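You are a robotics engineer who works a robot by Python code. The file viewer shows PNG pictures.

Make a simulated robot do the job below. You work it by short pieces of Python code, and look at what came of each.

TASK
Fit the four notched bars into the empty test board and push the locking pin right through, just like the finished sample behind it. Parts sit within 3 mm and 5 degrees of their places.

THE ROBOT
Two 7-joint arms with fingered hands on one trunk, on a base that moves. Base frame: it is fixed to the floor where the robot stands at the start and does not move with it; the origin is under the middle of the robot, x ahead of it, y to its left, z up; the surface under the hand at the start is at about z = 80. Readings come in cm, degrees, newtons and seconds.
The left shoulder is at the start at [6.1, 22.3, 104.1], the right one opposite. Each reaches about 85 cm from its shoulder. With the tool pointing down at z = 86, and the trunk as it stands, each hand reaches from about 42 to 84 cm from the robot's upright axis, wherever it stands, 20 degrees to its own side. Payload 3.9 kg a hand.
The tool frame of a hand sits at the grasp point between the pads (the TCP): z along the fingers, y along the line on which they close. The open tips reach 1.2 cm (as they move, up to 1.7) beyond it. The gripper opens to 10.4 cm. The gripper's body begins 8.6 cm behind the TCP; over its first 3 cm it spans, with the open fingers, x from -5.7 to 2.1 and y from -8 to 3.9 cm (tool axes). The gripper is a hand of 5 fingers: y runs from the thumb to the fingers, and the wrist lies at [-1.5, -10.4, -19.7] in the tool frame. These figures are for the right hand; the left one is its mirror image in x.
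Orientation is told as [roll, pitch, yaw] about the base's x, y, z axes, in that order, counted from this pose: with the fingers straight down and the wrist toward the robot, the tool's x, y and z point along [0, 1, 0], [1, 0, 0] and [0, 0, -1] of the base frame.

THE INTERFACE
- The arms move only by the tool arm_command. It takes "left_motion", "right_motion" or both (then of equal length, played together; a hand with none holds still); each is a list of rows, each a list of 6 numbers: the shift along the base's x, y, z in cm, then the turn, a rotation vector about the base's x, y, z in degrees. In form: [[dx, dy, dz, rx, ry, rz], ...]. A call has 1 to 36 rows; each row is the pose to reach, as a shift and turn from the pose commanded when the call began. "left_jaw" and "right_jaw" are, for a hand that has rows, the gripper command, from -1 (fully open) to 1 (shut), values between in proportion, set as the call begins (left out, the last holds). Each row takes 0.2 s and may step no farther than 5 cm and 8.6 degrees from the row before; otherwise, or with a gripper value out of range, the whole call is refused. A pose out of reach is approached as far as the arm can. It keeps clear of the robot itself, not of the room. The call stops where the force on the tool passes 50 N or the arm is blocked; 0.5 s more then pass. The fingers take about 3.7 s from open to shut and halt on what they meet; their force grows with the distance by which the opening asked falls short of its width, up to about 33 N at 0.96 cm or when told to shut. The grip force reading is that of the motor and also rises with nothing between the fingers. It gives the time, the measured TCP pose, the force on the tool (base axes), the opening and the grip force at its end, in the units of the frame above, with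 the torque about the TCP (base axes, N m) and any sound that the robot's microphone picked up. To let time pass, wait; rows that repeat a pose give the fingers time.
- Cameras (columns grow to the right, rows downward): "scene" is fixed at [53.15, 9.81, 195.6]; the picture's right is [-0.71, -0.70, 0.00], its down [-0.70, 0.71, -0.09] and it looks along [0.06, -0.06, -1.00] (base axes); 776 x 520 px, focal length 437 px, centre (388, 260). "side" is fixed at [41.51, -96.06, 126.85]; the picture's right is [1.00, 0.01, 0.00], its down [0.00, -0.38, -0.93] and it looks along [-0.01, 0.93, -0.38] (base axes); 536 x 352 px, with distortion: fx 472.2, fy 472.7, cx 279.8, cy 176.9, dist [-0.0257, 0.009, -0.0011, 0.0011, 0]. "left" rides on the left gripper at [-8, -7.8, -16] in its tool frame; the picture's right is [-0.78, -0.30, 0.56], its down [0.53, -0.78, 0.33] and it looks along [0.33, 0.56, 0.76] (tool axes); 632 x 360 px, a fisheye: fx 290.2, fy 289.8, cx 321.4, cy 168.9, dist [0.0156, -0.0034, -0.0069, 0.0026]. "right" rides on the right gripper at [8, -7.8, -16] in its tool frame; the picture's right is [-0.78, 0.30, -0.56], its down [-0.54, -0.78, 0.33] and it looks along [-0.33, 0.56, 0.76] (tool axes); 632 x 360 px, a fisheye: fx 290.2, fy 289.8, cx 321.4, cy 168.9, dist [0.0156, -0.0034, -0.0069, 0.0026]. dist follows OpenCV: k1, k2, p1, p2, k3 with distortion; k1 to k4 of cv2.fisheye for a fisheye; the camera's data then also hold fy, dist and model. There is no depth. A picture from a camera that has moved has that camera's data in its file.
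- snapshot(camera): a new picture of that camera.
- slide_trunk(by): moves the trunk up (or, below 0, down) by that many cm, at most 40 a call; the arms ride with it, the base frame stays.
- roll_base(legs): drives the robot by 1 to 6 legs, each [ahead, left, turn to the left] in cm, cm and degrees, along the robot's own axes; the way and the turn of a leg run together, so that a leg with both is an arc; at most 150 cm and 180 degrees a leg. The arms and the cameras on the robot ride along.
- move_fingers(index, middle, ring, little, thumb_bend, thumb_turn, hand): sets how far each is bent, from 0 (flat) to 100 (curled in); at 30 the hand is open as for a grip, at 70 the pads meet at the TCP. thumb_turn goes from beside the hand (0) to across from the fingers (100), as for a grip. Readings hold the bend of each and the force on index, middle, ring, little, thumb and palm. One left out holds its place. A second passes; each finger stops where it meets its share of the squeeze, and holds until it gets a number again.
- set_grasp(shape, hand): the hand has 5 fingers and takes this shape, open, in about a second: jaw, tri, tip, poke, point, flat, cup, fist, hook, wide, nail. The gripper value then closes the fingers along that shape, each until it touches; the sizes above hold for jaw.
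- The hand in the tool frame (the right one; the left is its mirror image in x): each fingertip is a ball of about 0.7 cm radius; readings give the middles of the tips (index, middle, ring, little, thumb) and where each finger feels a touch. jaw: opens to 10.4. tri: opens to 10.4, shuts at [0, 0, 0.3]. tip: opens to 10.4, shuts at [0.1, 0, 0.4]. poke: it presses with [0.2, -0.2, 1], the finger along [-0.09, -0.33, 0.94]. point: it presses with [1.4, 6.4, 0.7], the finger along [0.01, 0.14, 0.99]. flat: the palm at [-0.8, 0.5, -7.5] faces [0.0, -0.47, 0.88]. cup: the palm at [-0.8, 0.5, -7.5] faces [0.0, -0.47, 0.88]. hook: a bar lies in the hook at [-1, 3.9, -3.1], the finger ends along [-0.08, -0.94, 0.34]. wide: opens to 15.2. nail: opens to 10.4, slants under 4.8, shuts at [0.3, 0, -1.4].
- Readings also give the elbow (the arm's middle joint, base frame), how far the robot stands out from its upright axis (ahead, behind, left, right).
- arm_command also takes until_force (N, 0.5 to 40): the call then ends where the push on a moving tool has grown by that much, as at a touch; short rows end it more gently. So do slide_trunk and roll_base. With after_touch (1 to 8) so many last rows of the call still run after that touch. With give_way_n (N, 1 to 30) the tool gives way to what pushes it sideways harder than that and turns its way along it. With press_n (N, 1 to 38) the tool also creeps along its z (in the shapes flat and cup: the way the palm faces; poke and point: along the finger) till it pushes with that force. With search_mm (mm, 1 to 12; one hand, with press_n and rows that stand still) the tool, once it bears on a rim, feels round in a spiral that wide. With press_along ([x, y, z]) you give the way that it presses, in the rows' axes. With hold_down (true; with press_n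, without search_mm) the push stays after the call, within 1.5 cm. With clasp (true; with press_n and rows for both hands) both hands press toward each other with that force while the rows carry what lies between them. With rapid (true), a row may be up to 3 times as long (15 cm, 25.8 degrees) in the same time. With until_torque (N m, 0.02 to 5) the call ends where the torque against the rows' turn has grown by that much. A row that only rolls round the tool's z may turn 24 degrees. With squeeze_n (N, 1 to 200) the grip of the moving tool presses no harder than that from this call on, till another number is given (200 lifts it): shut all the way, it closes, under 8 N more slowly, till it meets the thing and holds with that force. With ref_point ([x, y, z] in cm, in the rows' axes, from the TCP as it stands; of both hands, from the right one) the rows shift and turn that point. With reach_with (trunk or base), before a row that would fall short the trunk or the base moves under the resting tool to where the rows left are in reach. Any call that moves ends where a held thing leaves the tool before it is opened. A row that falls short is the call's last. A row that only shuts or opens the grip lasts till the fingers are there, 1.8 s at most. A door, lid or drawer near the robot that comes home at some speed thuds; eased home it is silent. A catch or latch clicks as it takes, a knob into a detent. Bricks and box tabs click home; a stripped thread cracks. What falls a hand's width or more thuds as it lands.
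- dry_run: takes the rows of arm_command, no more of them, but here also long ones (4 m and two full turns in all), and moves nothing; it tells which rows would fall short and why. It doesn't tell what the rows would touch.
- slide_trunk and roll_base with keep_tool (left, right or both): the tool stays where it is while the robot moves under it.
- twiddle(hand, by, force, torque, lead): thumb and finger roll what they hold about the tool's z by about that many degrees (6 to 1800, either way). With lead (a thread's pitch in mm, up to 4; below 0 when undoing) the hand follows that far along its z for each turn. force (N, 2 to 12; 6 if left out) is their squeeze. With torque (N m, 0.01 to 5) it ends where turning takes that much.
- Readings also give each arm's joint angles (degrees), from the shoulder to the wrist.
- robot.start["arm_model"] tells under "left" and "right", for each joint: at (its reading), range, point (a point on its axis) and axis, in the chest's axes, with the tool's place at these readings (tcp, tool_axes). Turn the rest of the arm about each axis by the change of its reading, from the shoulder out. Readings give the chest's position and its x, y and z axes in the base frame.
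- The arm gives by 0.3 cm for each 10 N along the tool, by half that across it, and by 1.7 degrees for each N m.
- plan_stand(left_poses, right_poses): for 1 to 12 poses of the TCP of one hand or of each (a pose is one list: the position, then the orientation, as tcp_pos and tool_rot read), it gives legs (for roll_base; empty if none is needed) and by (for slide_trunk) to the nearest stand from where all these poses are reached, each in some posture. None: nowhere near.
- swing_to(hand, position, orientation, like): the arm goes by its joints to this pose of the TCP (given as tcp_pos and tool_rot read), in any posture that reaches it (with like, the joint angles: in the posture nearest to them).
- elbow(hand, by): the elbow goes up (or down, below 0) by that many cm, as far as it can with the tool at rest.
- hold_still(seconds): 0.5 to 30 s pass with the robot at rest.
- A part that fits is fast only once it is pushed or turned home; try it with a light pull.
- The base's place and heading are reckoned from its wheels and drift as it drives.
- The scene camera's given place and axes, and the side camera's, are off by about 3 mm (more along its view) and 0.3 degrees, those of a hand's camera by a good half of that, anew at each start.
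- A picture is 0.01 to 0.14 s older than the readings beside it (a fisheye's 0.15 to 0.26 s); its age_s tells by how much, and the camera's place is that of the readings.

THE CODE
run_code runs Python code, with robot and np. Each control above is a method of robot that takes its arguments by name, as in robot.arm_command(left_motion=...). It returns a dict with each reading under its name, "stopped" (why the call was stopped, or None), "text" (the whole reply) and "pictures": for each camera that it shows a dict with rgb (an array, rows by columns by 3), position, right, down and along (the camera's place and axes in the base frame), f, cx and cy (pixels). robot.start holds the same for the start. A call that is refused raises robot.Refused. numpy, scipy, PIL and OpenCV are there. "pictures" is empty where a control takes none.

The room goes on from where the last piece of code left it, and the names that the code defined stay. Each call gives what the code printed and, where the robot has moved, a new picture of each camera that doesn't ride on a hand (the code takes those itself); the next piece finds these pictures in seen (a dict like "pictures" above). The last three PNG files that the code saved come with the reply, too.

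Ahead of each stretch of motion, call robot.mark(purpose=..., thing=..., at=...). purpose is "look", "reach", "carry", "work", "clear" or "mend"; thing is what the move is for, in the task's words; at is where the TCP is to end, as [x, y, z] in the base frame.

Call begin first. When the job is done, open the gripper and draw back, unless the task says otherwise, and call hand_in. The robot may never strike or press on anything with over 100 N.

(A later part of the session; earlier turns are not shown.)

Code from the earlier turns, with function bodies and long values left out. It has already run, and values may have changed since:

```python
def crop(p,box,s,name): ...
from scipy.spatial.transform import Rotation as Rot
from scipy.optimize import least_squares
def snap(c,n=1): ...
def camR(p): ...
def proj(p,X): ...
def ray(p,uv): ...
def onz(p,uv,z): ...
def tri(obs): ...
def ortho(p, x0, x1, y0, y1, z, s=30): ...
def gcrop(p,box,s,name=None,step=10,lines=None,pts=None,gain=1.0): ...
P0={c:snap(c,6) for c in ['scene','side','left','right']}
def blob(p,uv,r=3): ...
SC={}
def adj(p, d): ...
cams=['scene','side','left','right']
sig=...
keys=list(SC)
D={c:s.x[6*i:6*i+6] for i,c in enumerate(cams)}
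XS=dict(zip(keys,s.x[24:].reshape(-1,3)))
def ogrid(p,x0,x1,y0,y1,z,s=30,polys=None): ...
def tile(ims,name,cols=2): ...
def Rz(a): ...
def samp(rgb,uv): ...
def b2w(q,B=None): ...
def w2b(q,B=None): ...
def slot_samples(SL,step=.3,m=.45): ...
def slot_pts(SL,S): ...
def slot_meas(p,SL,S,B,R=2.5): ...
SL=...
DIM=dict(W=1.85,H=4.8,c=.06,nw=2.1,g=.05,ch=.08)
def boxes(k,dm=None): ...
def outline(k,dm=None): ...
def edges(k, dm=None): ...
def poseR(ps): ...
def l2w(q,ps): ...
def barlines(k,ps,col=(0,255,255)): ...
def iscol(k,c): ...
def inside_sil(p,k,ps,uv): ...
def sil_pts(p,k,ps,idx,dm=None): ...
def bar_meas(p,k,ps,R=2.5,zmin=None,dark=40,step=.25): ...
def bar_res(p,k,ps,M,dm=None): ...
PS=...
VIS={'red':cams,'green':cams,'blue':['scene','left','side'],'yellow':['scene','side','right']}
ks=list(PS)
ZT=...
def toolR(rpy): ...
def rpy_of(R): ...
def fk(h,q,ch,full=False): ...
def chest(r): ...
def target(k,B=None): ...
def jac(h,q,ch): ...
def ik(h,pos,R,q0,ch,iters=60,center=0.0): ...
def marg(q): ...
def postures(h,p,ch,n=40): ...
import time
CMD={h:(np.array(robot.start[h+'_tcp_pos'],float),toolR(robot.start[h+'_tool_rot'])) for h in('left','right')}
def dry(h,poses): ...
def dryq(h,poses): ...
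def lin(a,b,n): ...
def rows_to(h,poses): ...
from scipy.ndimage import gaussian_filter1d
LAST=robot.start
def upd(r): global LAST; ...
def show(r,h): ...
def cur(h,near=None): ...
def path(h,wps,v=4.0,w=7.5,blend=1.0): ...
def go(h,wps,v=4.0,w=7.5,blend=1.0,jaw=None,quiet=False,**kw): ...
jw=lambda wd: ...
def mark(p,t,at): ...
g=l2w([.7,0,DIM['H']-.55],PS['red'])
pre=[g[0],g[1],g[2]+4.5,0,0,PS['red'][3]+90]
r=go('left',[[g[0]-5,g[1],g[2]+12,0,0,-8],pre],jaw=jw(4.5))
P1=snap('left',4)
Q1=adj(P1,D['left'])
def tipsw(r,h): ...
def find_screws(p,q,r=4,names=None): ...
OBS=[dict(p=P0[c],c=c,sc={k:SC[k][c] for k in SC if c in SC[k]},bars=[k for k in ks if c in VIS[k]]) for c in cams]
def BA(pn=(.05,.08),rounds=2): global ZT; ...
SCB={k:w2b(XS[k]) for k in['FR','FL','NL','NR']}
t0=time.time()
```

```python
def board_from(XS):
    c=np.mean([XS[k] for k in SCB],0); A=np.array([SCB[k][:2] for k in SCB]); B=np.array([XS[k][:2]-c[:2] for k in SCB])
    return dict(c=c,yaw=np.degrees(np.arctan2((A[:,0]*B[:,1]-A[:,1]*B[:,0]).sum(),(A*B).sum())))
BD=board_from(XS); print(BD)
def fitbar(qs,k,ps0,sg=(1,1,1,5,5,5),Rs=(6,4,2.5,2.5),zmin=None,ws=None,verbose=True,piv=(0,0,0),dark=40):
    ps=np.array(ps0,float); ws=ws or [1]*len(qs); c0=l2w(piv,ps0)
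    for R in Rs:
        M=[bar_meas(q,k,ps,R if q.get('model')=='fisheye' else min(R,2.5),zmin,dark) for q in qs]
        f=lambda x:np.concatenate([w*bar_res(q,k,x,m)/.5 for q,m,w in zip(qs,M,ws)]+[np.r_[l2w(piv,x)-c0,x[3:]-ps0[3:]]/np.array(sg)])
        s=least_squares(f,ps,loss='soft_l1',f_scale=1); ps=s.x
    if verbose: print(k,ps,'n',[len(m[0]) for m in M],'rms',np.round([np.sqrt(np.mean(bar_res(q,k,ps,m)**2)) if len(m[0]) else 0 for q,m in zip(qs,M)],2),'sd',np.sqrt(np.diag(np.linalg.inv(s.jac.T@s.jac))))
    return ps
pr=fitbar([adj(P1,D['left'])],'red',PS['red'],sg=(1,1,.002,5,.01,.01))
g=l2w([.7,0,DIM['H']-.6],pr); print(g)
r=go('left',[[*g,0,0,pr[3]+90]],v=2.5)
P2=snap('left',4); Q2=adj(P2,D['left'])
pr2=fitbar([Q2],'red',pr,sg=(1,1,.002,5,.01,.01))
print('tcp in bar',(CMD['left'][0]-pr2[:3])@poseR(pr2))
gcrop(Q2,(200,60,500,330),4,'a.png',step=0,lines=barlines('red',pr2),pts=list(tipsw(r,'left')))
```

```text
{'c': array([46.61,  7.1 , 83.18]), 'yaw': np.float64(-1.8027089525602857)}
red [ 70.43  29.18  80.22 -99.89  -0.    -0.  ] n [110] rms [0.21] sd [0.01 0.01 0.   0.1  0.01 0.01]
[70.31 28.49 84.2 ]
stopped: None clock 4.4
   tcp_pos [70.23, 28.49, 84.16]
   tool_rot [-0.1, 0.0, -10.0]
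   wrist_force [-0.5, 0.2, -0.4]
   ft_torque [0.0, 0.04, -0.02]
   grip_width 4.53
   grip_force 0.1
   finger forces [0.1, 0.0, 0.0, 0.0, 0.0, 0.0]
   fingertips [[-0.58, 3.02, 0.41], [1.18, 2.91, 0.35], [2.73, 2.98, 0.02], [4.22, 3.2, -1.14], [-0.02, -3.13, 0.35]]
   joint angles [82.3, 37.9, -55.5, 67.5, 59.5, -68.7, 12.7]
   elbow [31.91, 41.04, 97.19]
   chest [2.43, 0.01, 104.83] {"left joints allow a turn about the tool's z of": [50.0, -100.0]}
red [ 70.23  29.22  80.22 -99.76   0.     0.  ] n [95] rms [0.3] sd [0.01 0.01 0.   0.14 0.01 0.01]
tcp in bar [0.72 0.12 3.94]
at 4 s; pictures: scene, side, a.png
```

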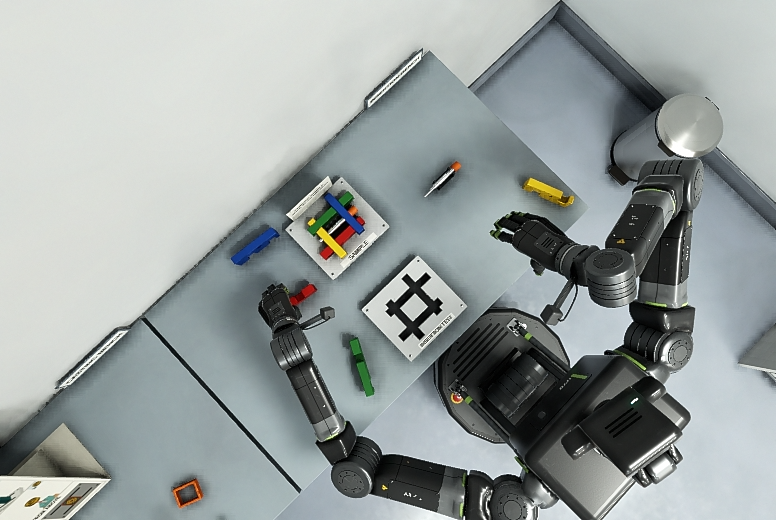

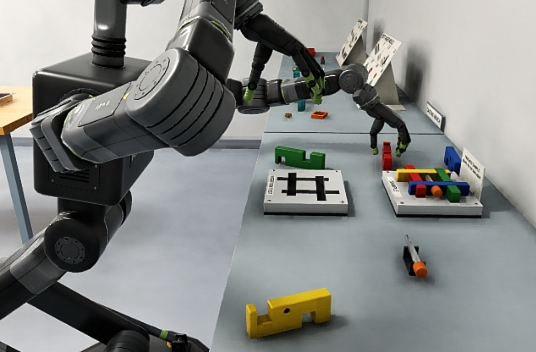

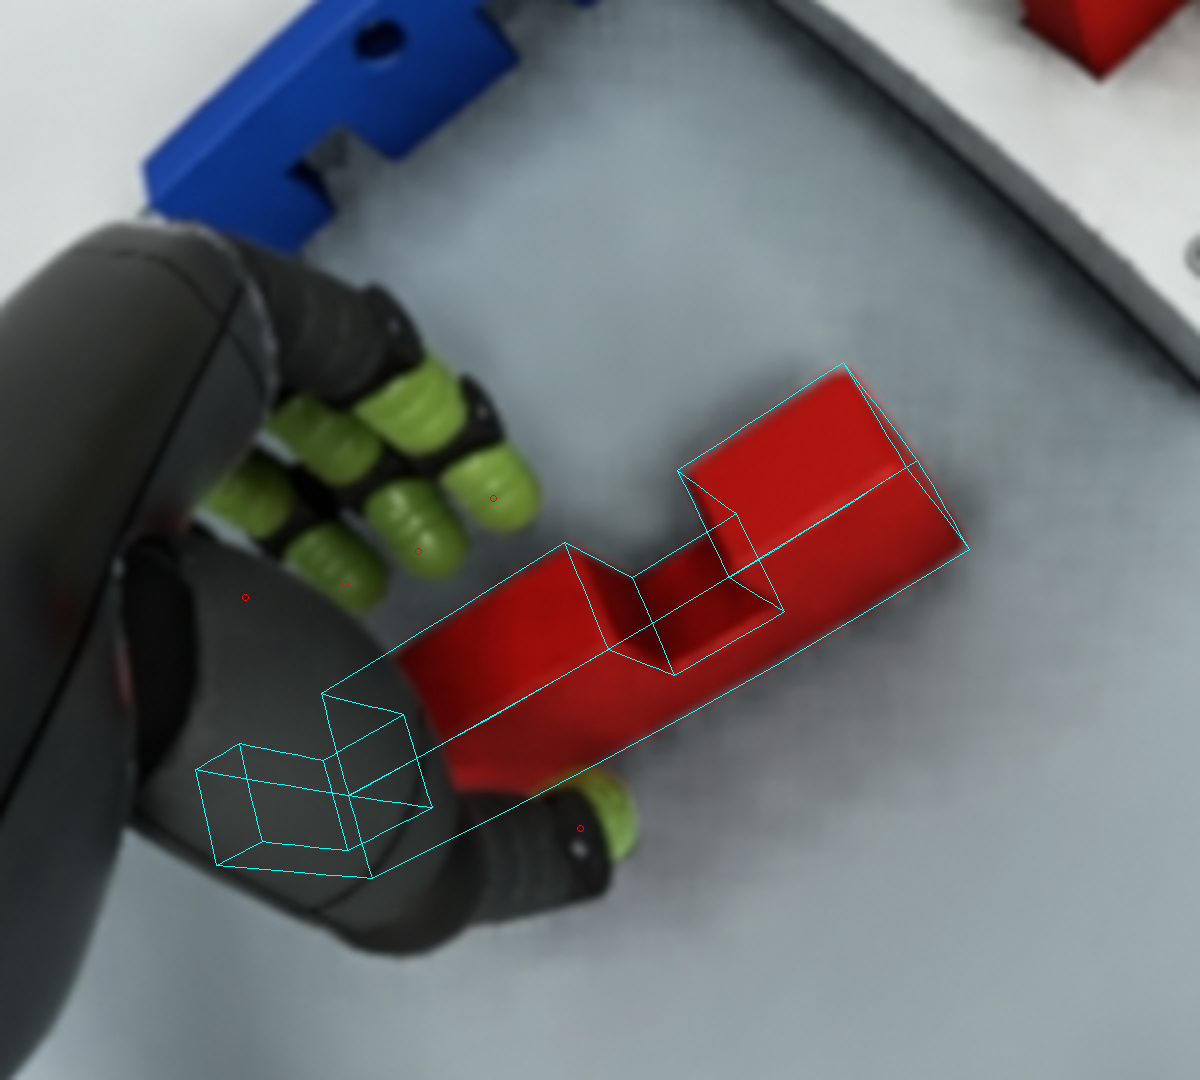

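```python
def grip(h,jaw,**kw):
    r=upd(robot.arm_command(**{h+'_motion':[[0,0,0,0,0,0]],h+'_jaw':float(jaw)},**kw)); show(r,h); return r
r=grip('left',1)
P3=snap('left',4); Q3=adj(P3,D['left'])
pr3=fitbar([Q3],'red',pr2,sg=(.3,.3,.1,3,3,3),piv=(.7,0,3.6))
print('tcp in bar',(CMD['left'][0]-pr3[:3])@poseR(pr3))
gcrop(Q3,(200,60,500,330),4,'a.png',step=0,lines=barlines('red',pr3),pts=list(tipsw(r,'left')))
```

```text
stopped: None clock 6.7
   tcp_pos [70.28, 28.37, 84.28]
   tool_rot [-0.2, -0.1, -10.1]
   wrist_force [-0.3, 0.0, 0.9]
   ft_torque [-0.07, 0.02, 0.02]
   grip_width 1.19
   grip_force 33.3
   finger forces [21.3, 7.6, 1.8, 0.0, 30.7, 0.0]
   fingertips [[-0.35, 1.63, 0.4], [1.18, 1.33, 0.34], [2.63, 0.83, -0.16], [4.36, 1.01, -1.26], [-0.38, -1.32, 0.17]]
   joint angles [82.3, 37.9, -55.4, 67.5, 59.6, -68.7, 12.7]
   elbow [31.82, 41.03, 97.19]
   chest [2.42, 0.02, 104.83] {'left_mean force': [0.13, -0.09, 0.34], 'left_touch': [[-0.54, 1.28, 0.35], [1.03, 0.78, 0.34], [2.47, 0.38, -0.08], None, [-0.22, -0.88, 0.22]], 'right_mean force': [0.07, 0.03, 0.01], "left joints allow a turn about the tool's z of": [50.0, -100.0]}
red [ 70.01  29.19  80.03 -83.3   -3.11  -0.59] n [128] rms [0.14] sd [0.01 0.01 0.02 0.12 0.24 0.21]
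tcp in bar [ 0.89 -0.05  4.24]
at 7 s; pictures: scene, side, a.png
```

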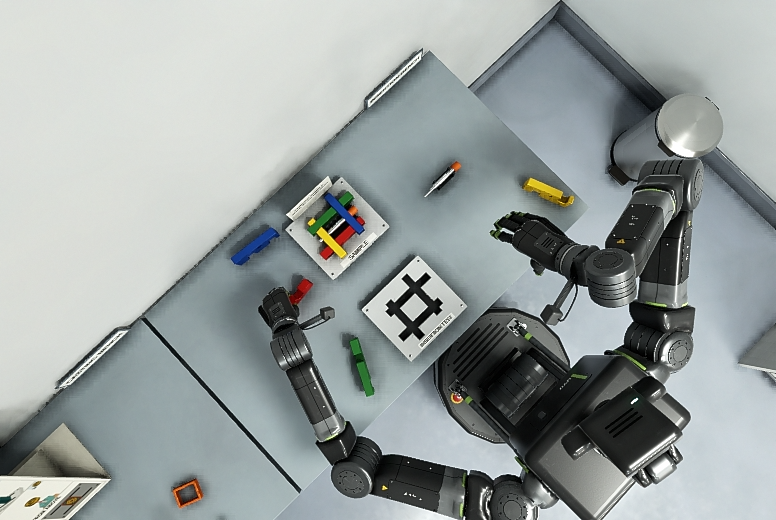

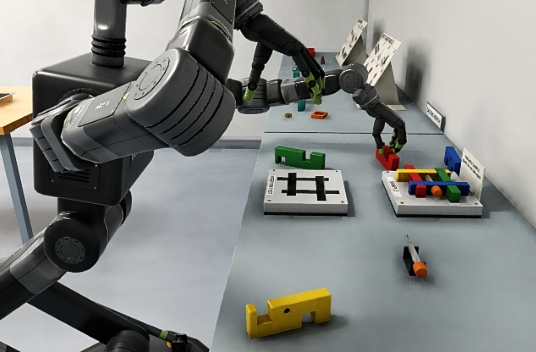

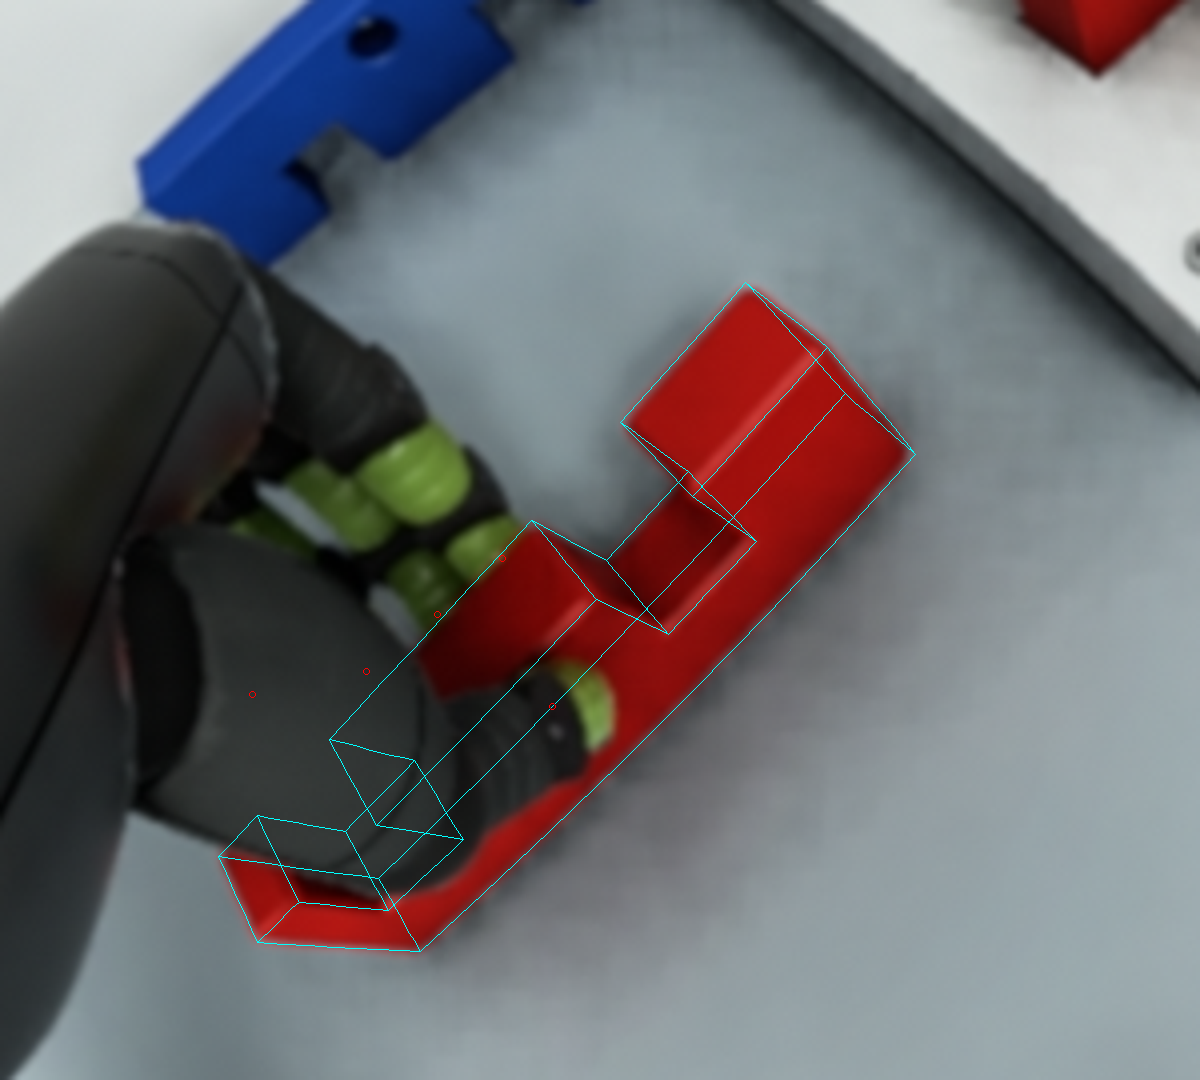

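```python
def T_of(R,p): T=np.eye(4); T[:3,:3]=R; T[:3,3]=p; return T
def Tbar(ps): return T_of(poseR(ps),ps[:3])
def ps_of(T,near=0):
    e=Rot.from_matrix(T[:3,:3]).as_euler('xyz',degrees=True); y=e[2]+360*np.round((near-e[2])/360); return np.r_[T[:3,3],y,e[0],e[1]]
def Ttool(h): return T_of(CMD[h][1],CMD[h][0])
def pose_of(T,near=0):
    p=np.r_[T[:3,3],rpy_of(T[:3,:3])]; p[5]+=360*np.round((near-p[5])/360); return p
inv=np.linalg.inv
G=inv(Ttool('left'))@Tbar(pr3)
E=pose_of(Tbar(target('red'))@inv(G),-190); print(E)
up=lambda p,d:np.array(p,float)+[0,0,d,0,0,0]
A=up(cur('left'),6)
for ex in (0,-6,-12):
    E2=E+[0,0,0,0,0,ex]
    print(dryq('left',[A]+lin(A,up(E2,4),26)+lin(up(E2,4),E2,3)))
for m,q,el in postures('left',E,chest(LAST),80)[:12]: print('   ',round(m),q.round(),el.round())
# sample: height of the bars' tops over the board
SB=dict(c=np.mean([XS['s'+k] for k in SCB],0),yaw=BD['yaw'])
qs=[adj(o['p'],D[o['c']]+o['d']) for o in OBS]
for k in ks: 
    ps=fitbar(qs,k,target(k,SB),sg=(.2,.2,.5,1,.01,.01),zmin=83.4,Rs=(3,2.5,2.5)); print('   in board',w2b(ps[:3],SB))
```

```text
[  43.44    8.09   85.42    1.27   -2.9  -198.62]
every row is in reach
every row is in reach
every row is in reach
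    16 [ 123.    9. -125.   79.  -35.   99.   34.] [ 37.  26. 116.]
    15 [ 122.   10. -123.   79.  -37.  100.   35.] [ 37.  26. 115.]
    12 [ 118.   12. -117.   79.  -41.  103.   39.] [ 37.  27. 113.]
    7 [ 111.   15. -105.   79.  131. -108. -135.] [ 38.  29. 110.]
    4 [ 107.   15. -100.   79.  -52.  111.   47.] [ 38.  29. 108.]
    3 [ 106.   16.  -99.   79.  127. -112. -132.] [ 38.  29. 107.]
    2 [105.  16. -97.  79. -55. 113.  49.] [ 38.  29. 107.]
    1 [ 104.   16.  -95.   79.  125. -114. -131.] [ 38.  29. 106.]
    0 [ 134.   -2. -147.   79.  -17.   91.   18.] [ 34.  20. 121.]
    0 [103.  16. -93.  79. -57. 115.  50.] [ 38.  29. 106.]
    0 [ 103.   16.  -93.   79.  123. -115. -130.] [ 38.  29. 106.]
    0 [103.  16. -93.  79. -57. 115.  50.] [ 38.  29. 106.]
red [72.37  6.28 81.16 89.82 -0.    0.  ] n [59, 27, 70, 70, 37] rms [0.35 0.68 0.81 0.72 0.63] sd [0.02 0.01 0.02 0.19 0.01 0.01]
   in board [-3.07 -0.03 -2.02]
green [ 79.09   6.09  80.98 -91.47  -0.    -0.  ] n [79, 42, 50, 67, 23] rms [0.42 0.8  0.3  0.2  0.18] sd [0.02 0.01 0.02 0.15 0.01 0.01]
   in board [ 3.65 -0.   -2.2 ]
blue [75.52  2.41 81.12 -1.87  0.    0.  ] n [74, 56, 52, 64, 14] rms [0.67 0.46 0.41 0.36 0.25] sd [0.02 0.01 0.02 0.12 0.01 0.01]
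   in board [ 0.2  -3.79 -2.06]
yellow [ 75.81   9.97  81.17 178.34  -0.    -0.  ] n [83, 61, 46, 53, 51] rms [0.58 0.64 0.51 0.56 0.6 ] sd [0.01 0.01 0.01 0.14 0.01 0.01]
   in board [ 0.25  3.76 -2.01]
at 7 s; pictures: scene, side
```

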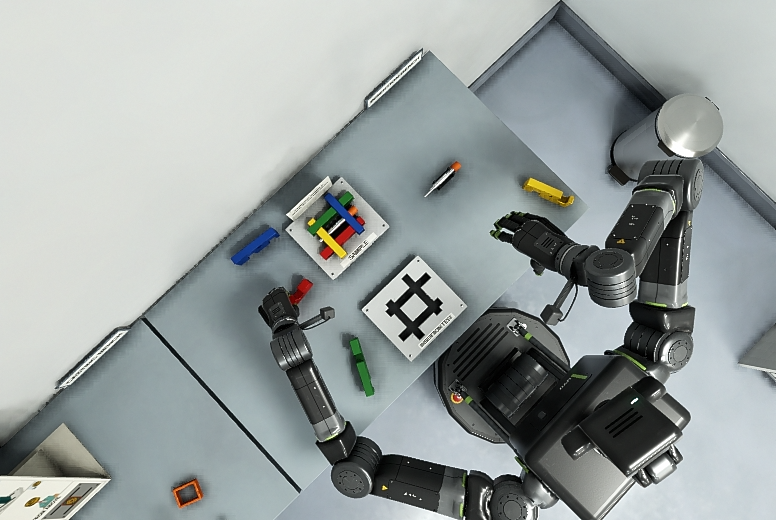

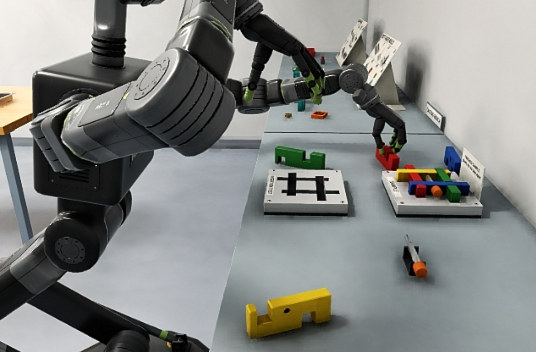

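```python
mark('carry','red notched bar',E)
c=cur('left'); A=up(c,6.5); A[5]-=6
B=up(E,5); B[5]+=5
r=go('left',[A,B,up(E,3.3)],v=3,w=7.8,blend=1.2)
P4=snap('left',4); Q4=adj(P4,D['left'])
ps=ps_of(Ttool('left')@G,90); print(ps)
pr4=fitbar([Q4],'red',ps,sg=(.3,.3,.3,3,3,3),piv=(.7,0,3.6),dark=20)
def slotlines(B,col=(255,255,0)):
    L=[]
    for x0,x1,y0,y1 in SL.values():
        c=b2w([[x0,y0,0],[x1,y0,0],[x1,y1,0],[x0,y1,0]],B); L+=[(c[i],c[(i+1)%4],col) for i in range(4)]
    return L
gcrop(Q4,(130,0,632,360),3,'a.png',step=0,lines=barlines('red',pr4)+slotlines(BD),pts=[XS[k] for k in SCB])
```

```text
stopped: stopped in row 6 (left hand): the held thing left the tool; the commanded pose is now the measured one clock 8.3
   tcp_pos [67.11, 25.95, 90.6]
   tool_rot [0.4, -0.5, -36.1]
   wrist_force [-0.4, 0.3, 0.1]
   ft_torque [0.0, 0.0, 0.02]
   grip_width 0.02
   grip_force 3.3
   finger forces [0.0, 0.1, 0.0, 0.0, 0.0, 0.0]
   fingertips [[-0.59, 0.74, 0.4], [1.14, 0.66, 0.4], [2.82, 0.53, -0.01], [4.27, 0.63, -1.24], [0.11, -0.39, 0.27]]
   joint angles [87.3, 38.9, -51.7, 68.0, 76.8, -76.6, -14.4]
   elbow [31.99, 41.79, 99.54]
   chest [2.49, -0.01, 104.61] {"left joints allow a turn about the tool's z of": [40.0, -140.0], 'stopped in row 6 (left hand)': 'the held thing left the tool; the commanded pose is now the measured one'}
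[ 67.27  26.82  86.36 250.7   -2.55  -0.13]
red [ 67.27  26.82  86.36 250.7   -2.55  -0.13] n [0] rms [0] sd [0.36 0.35 0.3  3.   3.   3.  ]
at 8 s; pictures: scene, side, a.png
```

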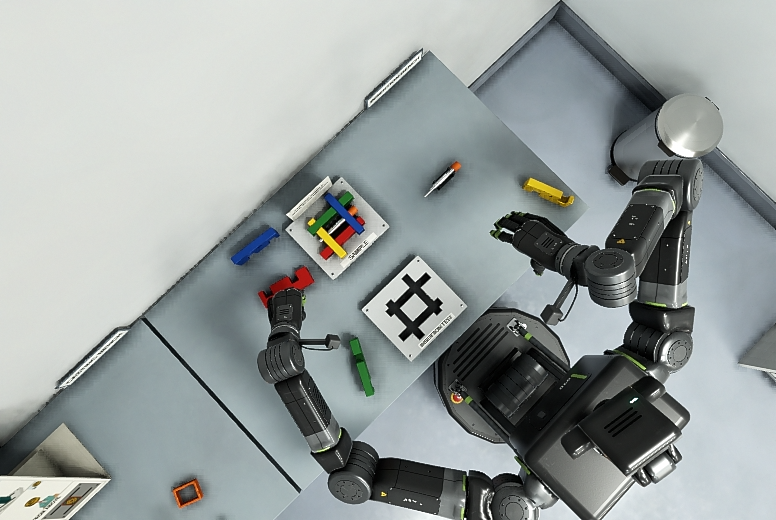

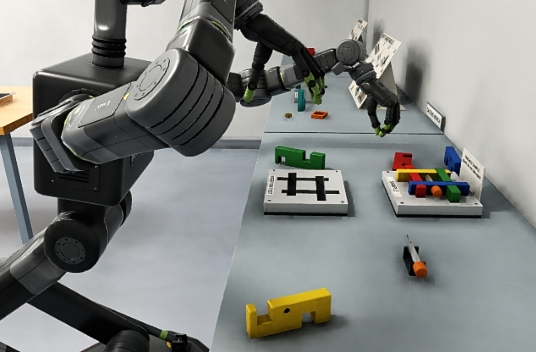

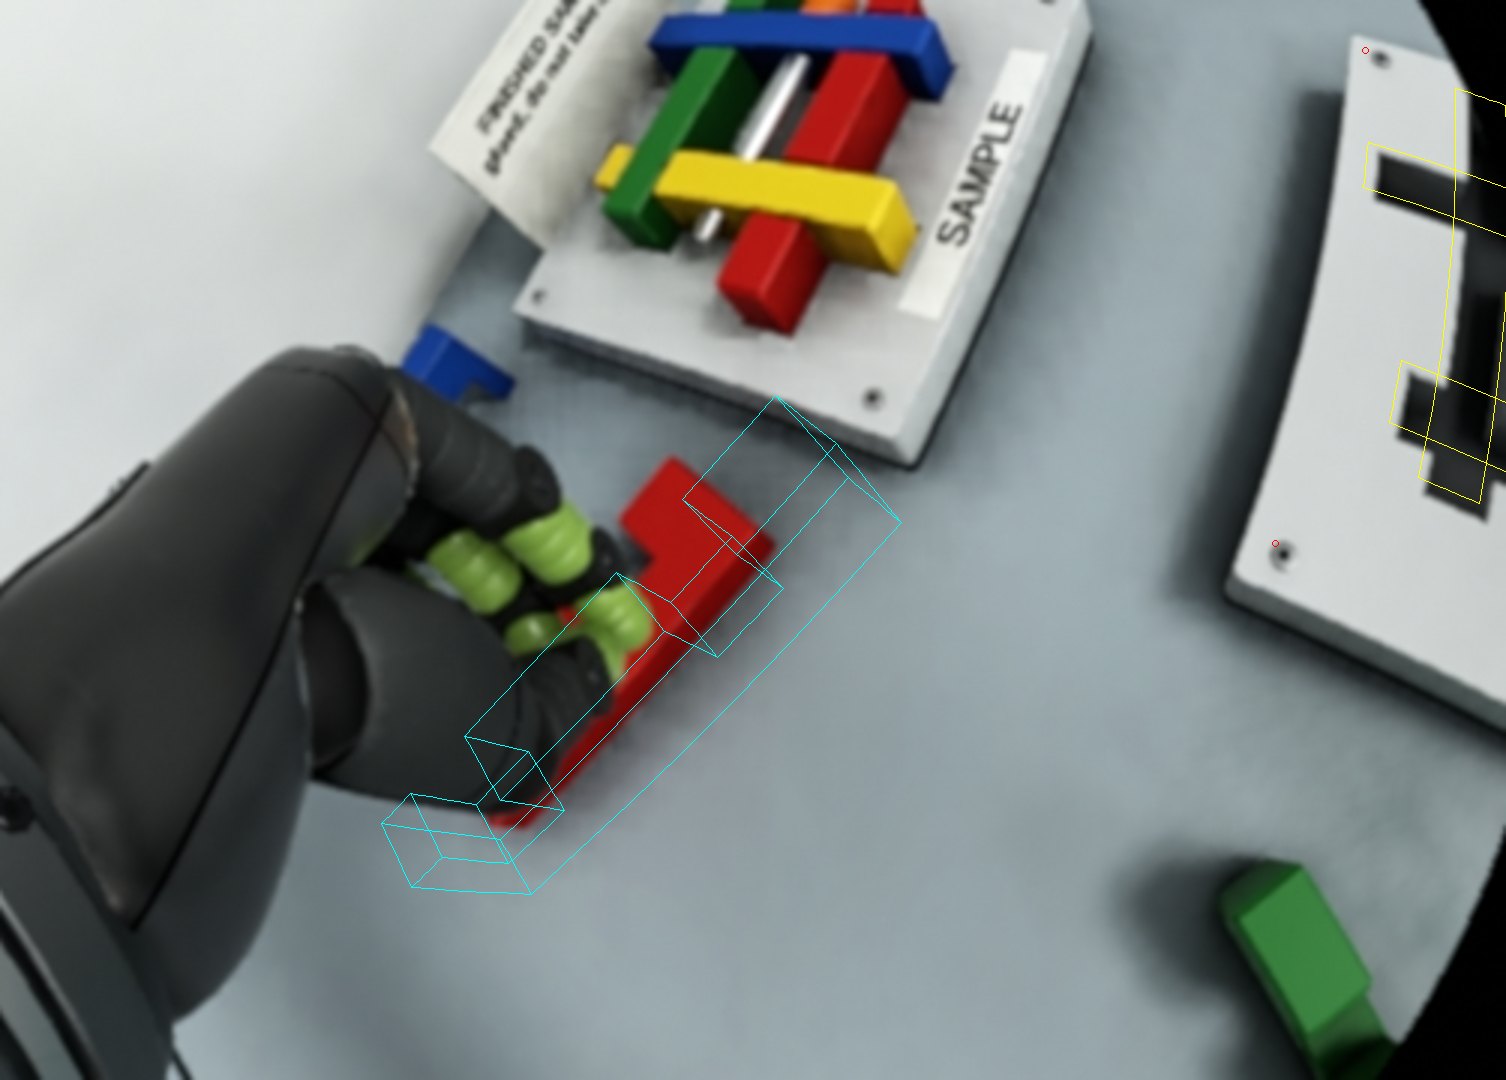

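```python
P5={c:snap(c,4) for c in cams}; Q5={c:adj(P5[c],D[c]) for c in cams}
print(P4['position'],P5['left']['position'],P4['along'],P5['left']['along'])
sc=find_screws(P5['left'],Q5['left'],names=['FR','FL','sNL','sFL']); print({k:v-proj(Q5['left'],XS[k]) for k,v in sc.items()})
print(onz(Q5['left'],[(130+672/3,457/3),(130+757/3,517/3),(130+620/3,520/3)],82.15))
a=onz(Q5['left'],(130+757/3,517/3),82.15)
ps=np.array([0,0,ZT+.96,-105,-90,0.]); ps[:2]=(a-poseR(ps)@[7.88,0,0])[:2]
RF=fitbar([Q5[c] for c in cams],'red',ps,sg=(1,1,.01,8,.01,.01),Rs=(8,5,3,2.5))
tile([gcrop(P0['side'],(225,0,345,115),6),gcrop(Q5['side'],(335,35,455,180),5,lines=barlines('red',RF)),gcrop(Q5['left'],(260,120,420,290),4,lines=barlines('red',RF)),gcrop(Q5['scene'],(245,250,335,340),8,lines=barlines('red',RF))],'a.png')
```

```text
[ 55.98  24.24 106.5 ] [ 55.98  24.24 106.5 ] [ 0.65 -0.06 -0.75] [ 0.65 -0.06 -0.75]
{'FR': array([5.05, 2.71]), 'FL': array([2.68, 3.63]), 'sFL': array([ -1.91, -11.56]), 'sNL': array([3.05, 0.85])}
[[74.02 19.32 82.15]
 [69.9  20.21 82.15]
 [74.82 22.07 82.15]]
red [  72.13   28.06   81.13 -106.16  -90.     -0.  ] n [111, 89, 102, 65] rms [0.53 0.28 0.42 0.68] sd [0.01 0.01 0.02 0.11 0.01 0.01]
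at 8 s; pictures: a.png
```

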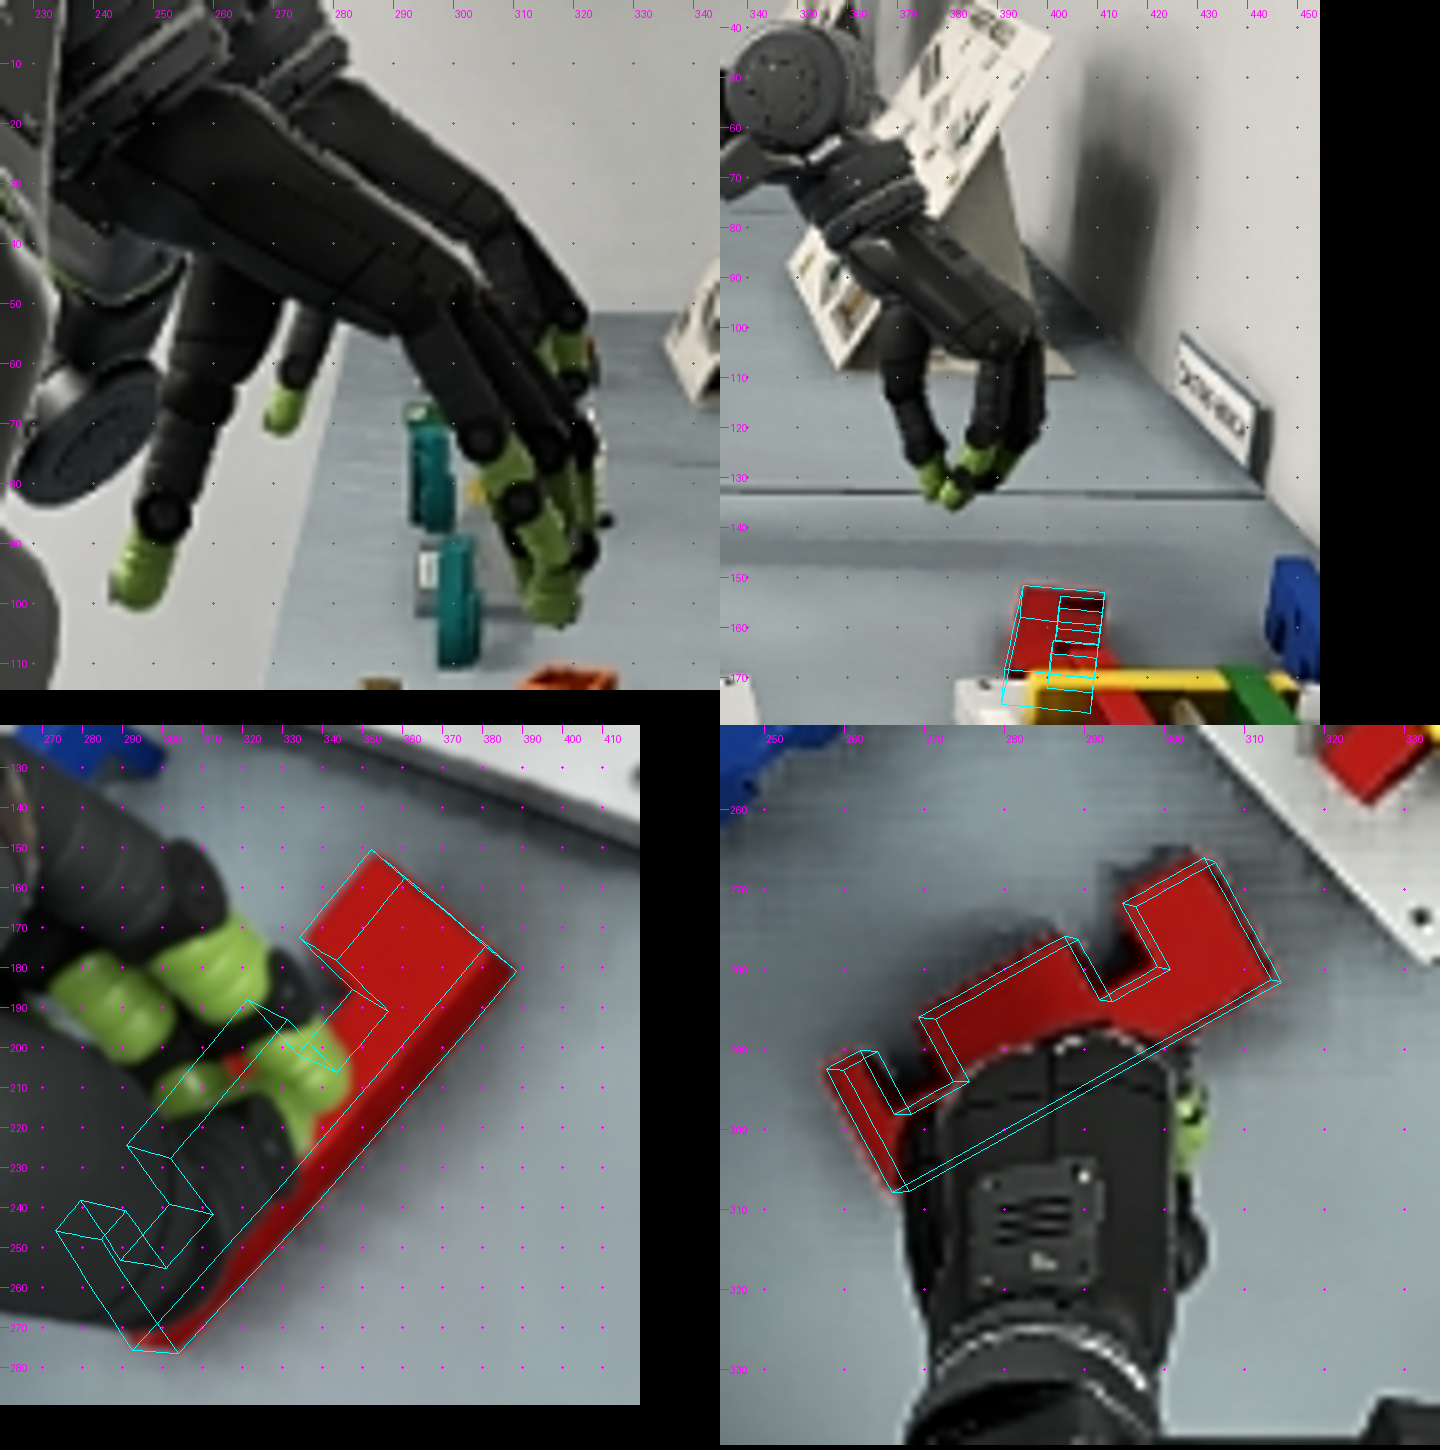

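```python
DIM.update(W=1.95,H=4.55)
def Tcam(q): return T_of(camR(q).T,q['position'])
def localize(q,screws=(),bars={},slots=True,verbose=True,occ=None,sgp=(.2,.4),d0=None):
    d=np.zeros(6) if d0 is None else d0; S=slot_samples(SL); W3=b2w(slot_pts(SL,S)[0],BD)
    for R in (7,5,3,2.5):
        qq=adj(q,d); sc=find_screws(q,qq,names=screws) if len(screws) and R<6 else {}
        m,n,ok=slot_meas(qq,SL,S,BD,R); ok&=slots; ok&=np.hypot(m[:,0]-q['cx'],m[:,1]-q['cy'])<322
        for k,ps in (occ or {}).items():
            for e in(-R-2,0,R+2): ok&=~inside_sil(q,k,ps,m+e*n)
        M={k:bar_meas(qq,k,ps,R,zmin=(83.4 if abs(ps[2]-81.1)<.3 and abs(ps[4])<9 else None)) for k,ps in bars.items()}
        def f(x):
            a=adj(q,x); r=[x/np.repeat(sgp,3),((proj(a,W3)-m)*n).sum(1)[ok]/.5]
            r+=[(proj(a,XS[k])-uv)/.4 for k,uv in sc.items()]+[bar_res(a,k,bars[k],M[k])/1.5 for k in bars]
            return np.concatenate(r)
        d=least_squares(f,d,loss='soft_l1',f_scale=1).x
    a=adj(q,d)
    if verbose: print('loc',d,'slots',ok.sum(),np.round(np.median(np.abs(((proj(a,W3)-m)*n).sum(1)[ok])),2) if ok.any() else None,{k:proj(a,XS[k])-uv for k,uv in sc.items()})
    return a
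def Tread(r,h): return T_of(toolR(r[h+'_tool_rot']),r[h+'_tcp_pos'])
HE={h:inv(Tread(robot.start,h))@Tcam(P0[h]) for h in('left','right')}
for h in HE: print(HE[h])
print(inv(Tread(LAST,'left'))@Tcam(P5['left']))
def Ttrue(h,a): return Tcam(a)@inv(inv(Tread(robot.start,h))@Tcam(adj(P0[h],D[h])))
a=localize(Q5['left'],['FR','FL','sNL','sFL'],{'green':PS['green'],'blue':PS['blue']})
print(pose_of(Ttrue('left',a)),cur('left'))
ar=localize(Q5['right'],['FR','FL','NL','NR','sNL','sNR','sFR'],{'green':PS['green']}); print(pose_of(Ttrue('right',ar)),cur('right'))
RF=fitbar([Q5['scene'],Q5['side'],a,ar],'red',RF,sg=(1,1,.01,8,.01,.01),Rs=(5,3,2.5))
A5=a
# step 1 grip and step 2 pinch, in the bar's frame
G1=T_of(np.array([[-1,0,0],[0,0,1],[0,1,0.]]).T,[.7,-.35,2.28])
print('pick',pose_of(Tbar(RF)@G1))
RF2=np.array([62,38,RF[2],-180,-90,0]); print('put',pose_of(Tbar(RF2)@G1))
def G2(a=42):
    z=np.array([0,np.cos(np.radians(a)),-np.sin(np.radians(a))]); y=np.array([-1,0,0.]); R=np.array([np.cross(y,z),y,z]).T
    return T_of(R,np.array([-.5,0,3.45])-R@[-.3,0,.3])
p2=pose_of(Tbar(RF2)@G2()); p3=pose_of(Tbar(target('red'))@G2()); print(p2,p3)
pk=pose_of(Tbar(RF)@G1); pu=pose_of(Tbar(RF2)@G1)
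print(dryq('left',[up(pk,4),pk]+lin(up(pk,1),up(pu,1),5)+[pu,up(pu,5)]+lin(up(pu,5),up(p2,5),6)+[p2]+lin(p2,np.r_[up(p2,8)[:3],p3[3:5],0],6)+lin(np.r_[up(p2,8)[:3],p3[3:5],0],up(p3,4),8)+[p3]))
```

```text
[[ -0.78   0.53   0.33  -7.85]
 [ -0.3   -0.78   0.55  -7.91]
 [  0.56   0.33   0.76 -16.09]
 [  0.     0.     0.     1.  ]]
[[ -0.78  -0.54  -0.33   7.81]
 [  0.3   -0.78   0.56  -7.83]
 [ -0.56   0.33   0.76 -15.9 ]
 [  0.     0.     0.     1.  ]]
[[ -0.78   0.54   0.33  -7.83]
 [ -0.3   -0.78   0.56  -7.85]
 [  0.56   0.33   0.76 -16.02]
 [  0.     0.     0.     1.  ]]
loc [-0.19 -0.29  0.05 -0.63 -0.07 -0.62] slots 50 0.14 {'FR': array([-0.41,  0.69]), 'FL': array([-0.56,  0.28]), 'sFL': array([-0.25, -0.11]), 'sNL': array([-0.03,  0.27])}
[ 67.35  25.92  90.67   0.35  -0.26 -35.37] [ 67.11  25.95  90.6    0.4   -0.5  -36.1 ]
loc [-0.05 -0.17 -0.06 -0.22  0.02 -0.06] slots 214 0.07 {'FR': array([ 0.26, -0.  ]), 'FL': array([ 0.07, -0.04]), 'NL': array([0.23, 0.02]), 'NR': array([0.28, 0.06]), 'sFR': array([ 5.33, 10.4 ]), 'sNL': array([ 6.02, 13.03]), 'sNR': array([ 0.05, -0.01])}
[ 41.21 -14.54 109.17  -0.12   0.33  -0.18] [ 41.18 -14.65 109.1    0.     0.1   -0.1 ]
red [  72.22   28.11   81.12 -105.54  -90.     -0.  ] n [111, 100, 102, 64] rms [0.41 0.31 0.23 0.18] sd [0.01 0.01 0.01 0.09 0.01 0.01]
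pick [ 74.23  26.83  81.47  -0.     0.   -15.54]
put [ 61.3   35.72  81.47   0.    -0.   -90.  ]
[62.5  34.57 81.55 42.    0.    0.  ] [ 43.77   6.69  84.61 -48.     0.   -91.8 ]
every row is in reach
at 8 s; pictures: scene, side
```

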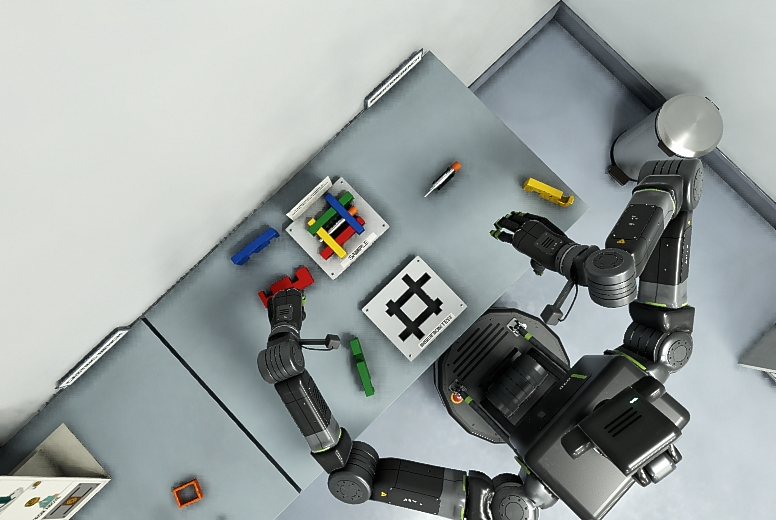

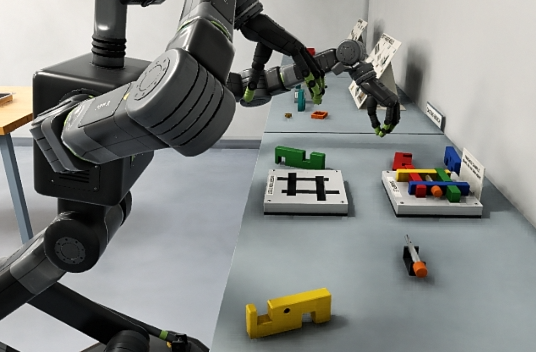

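```python
def setcmd(h,T): CMD[h]=(T[:3,3].copy(),T[:3,:3].copy())
def upd(r,h=None,pose=None):
    global LAST
    LAST=r
    if h and (r['stopped'] or pose is None): setcmd(h,Tread(r,h))
    elif h: CMD[h]=(np.array(pose[:3],float),toolR(pose[3:]))
    return r
def go(h,wps,v=4.0,w=7.5,blend=1.0,jaw=None,quiet=False,**kw):
    ps=path(h,wps,v,w,blend); assert len(ps)<=36,len(ps)
    a={h+'_motion':rows_to(h,ps)}
    if jaw is not None: a[h+'_jaw']=float(jaw)
    r=upd(robot.arm_command(**a,**kw),h,None if ('give_way_n' in kw or 'press_n' in kw) else ps[-1])
    if not quiet: print('aim',ps[-1],len(ps),'rows'); show(r,h)
    return r
def grip(h,jaw,**kw):
    r=upd(robot.arm_command(**{h+'_motion':[[0,0,0,0,0,0]],h+'_jaw':float(jaw)},**kw),h,cur(h)); show(r,h); return r
def look(h,n=3):
    p=snap(h,n); return adj(p,D[h])
setcmd('left',Ttrue('left',A5))
mark('mend','red notched bar',pk)
r=go('left',[up(pk,6.5),up(pk,3.2)],v=1.7,w=4,jaw=jw(6.6))
q=look('left'); a=localize(q,['sNL','sFL'],{'blue':PS['blue'],'red':RF},slots=False); print(pose_of(Ttrue('left',a)))
gcrop(a,(130,0,632,360),3,'a.png',step=0,lines=barlines('red',RF)+barlines('blue',PS['blue']),pts=list(XS.values()))
gcrop(snap('side',3),(350,80,450,190),8,'b.png')
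```

```text
aim [ 74.23  26.83  84.67  -0.     0.   -15.54] 9 rows
stopped: None clock 10.5
   tcp_pos [73.88, 26.86, 84.57]
   tool_rot [0.1, 0.0, -16.4]
   wrist_force [-0.7, -0.1, 0.1]
   ft_torque [-0.05, -0.01, -0.01]
   grip_width 6.51
   grip_force 0.0
   finger forces [0.0, 0.0, 0.0, 0.0, 0.1, 0.1]
   fingertips [[-0.56, 3.97, 0.43], [1.06, 4.07, 0.44], [2.84, 3.95, -0.03], [4.13, 4.09, -1.22], [0.06, -4.1, 0.33]]
   joint angles [86.8, 29.6, -54.9, 51.4, 63.5, -66.4, -1.8]
   elbow [34.86, 36.99, 98.28]
   chest [2.52, -0.02, 104.61] {"left joints allow a turn about the tool's z of": [30.0, -80.0]}
loc [ 0.05  0.08 -0.04  0.15 -0.3  -0.29] slots 0 None {'sFL': array([ 0.13, -0.59]), 'sNL': array([ 0.22, -0.14])}
[ 73.96  26.8   84.67   0.07  -0.47 -16.34]
at 11 s; pictures: scene, side, a.png, b.png
```

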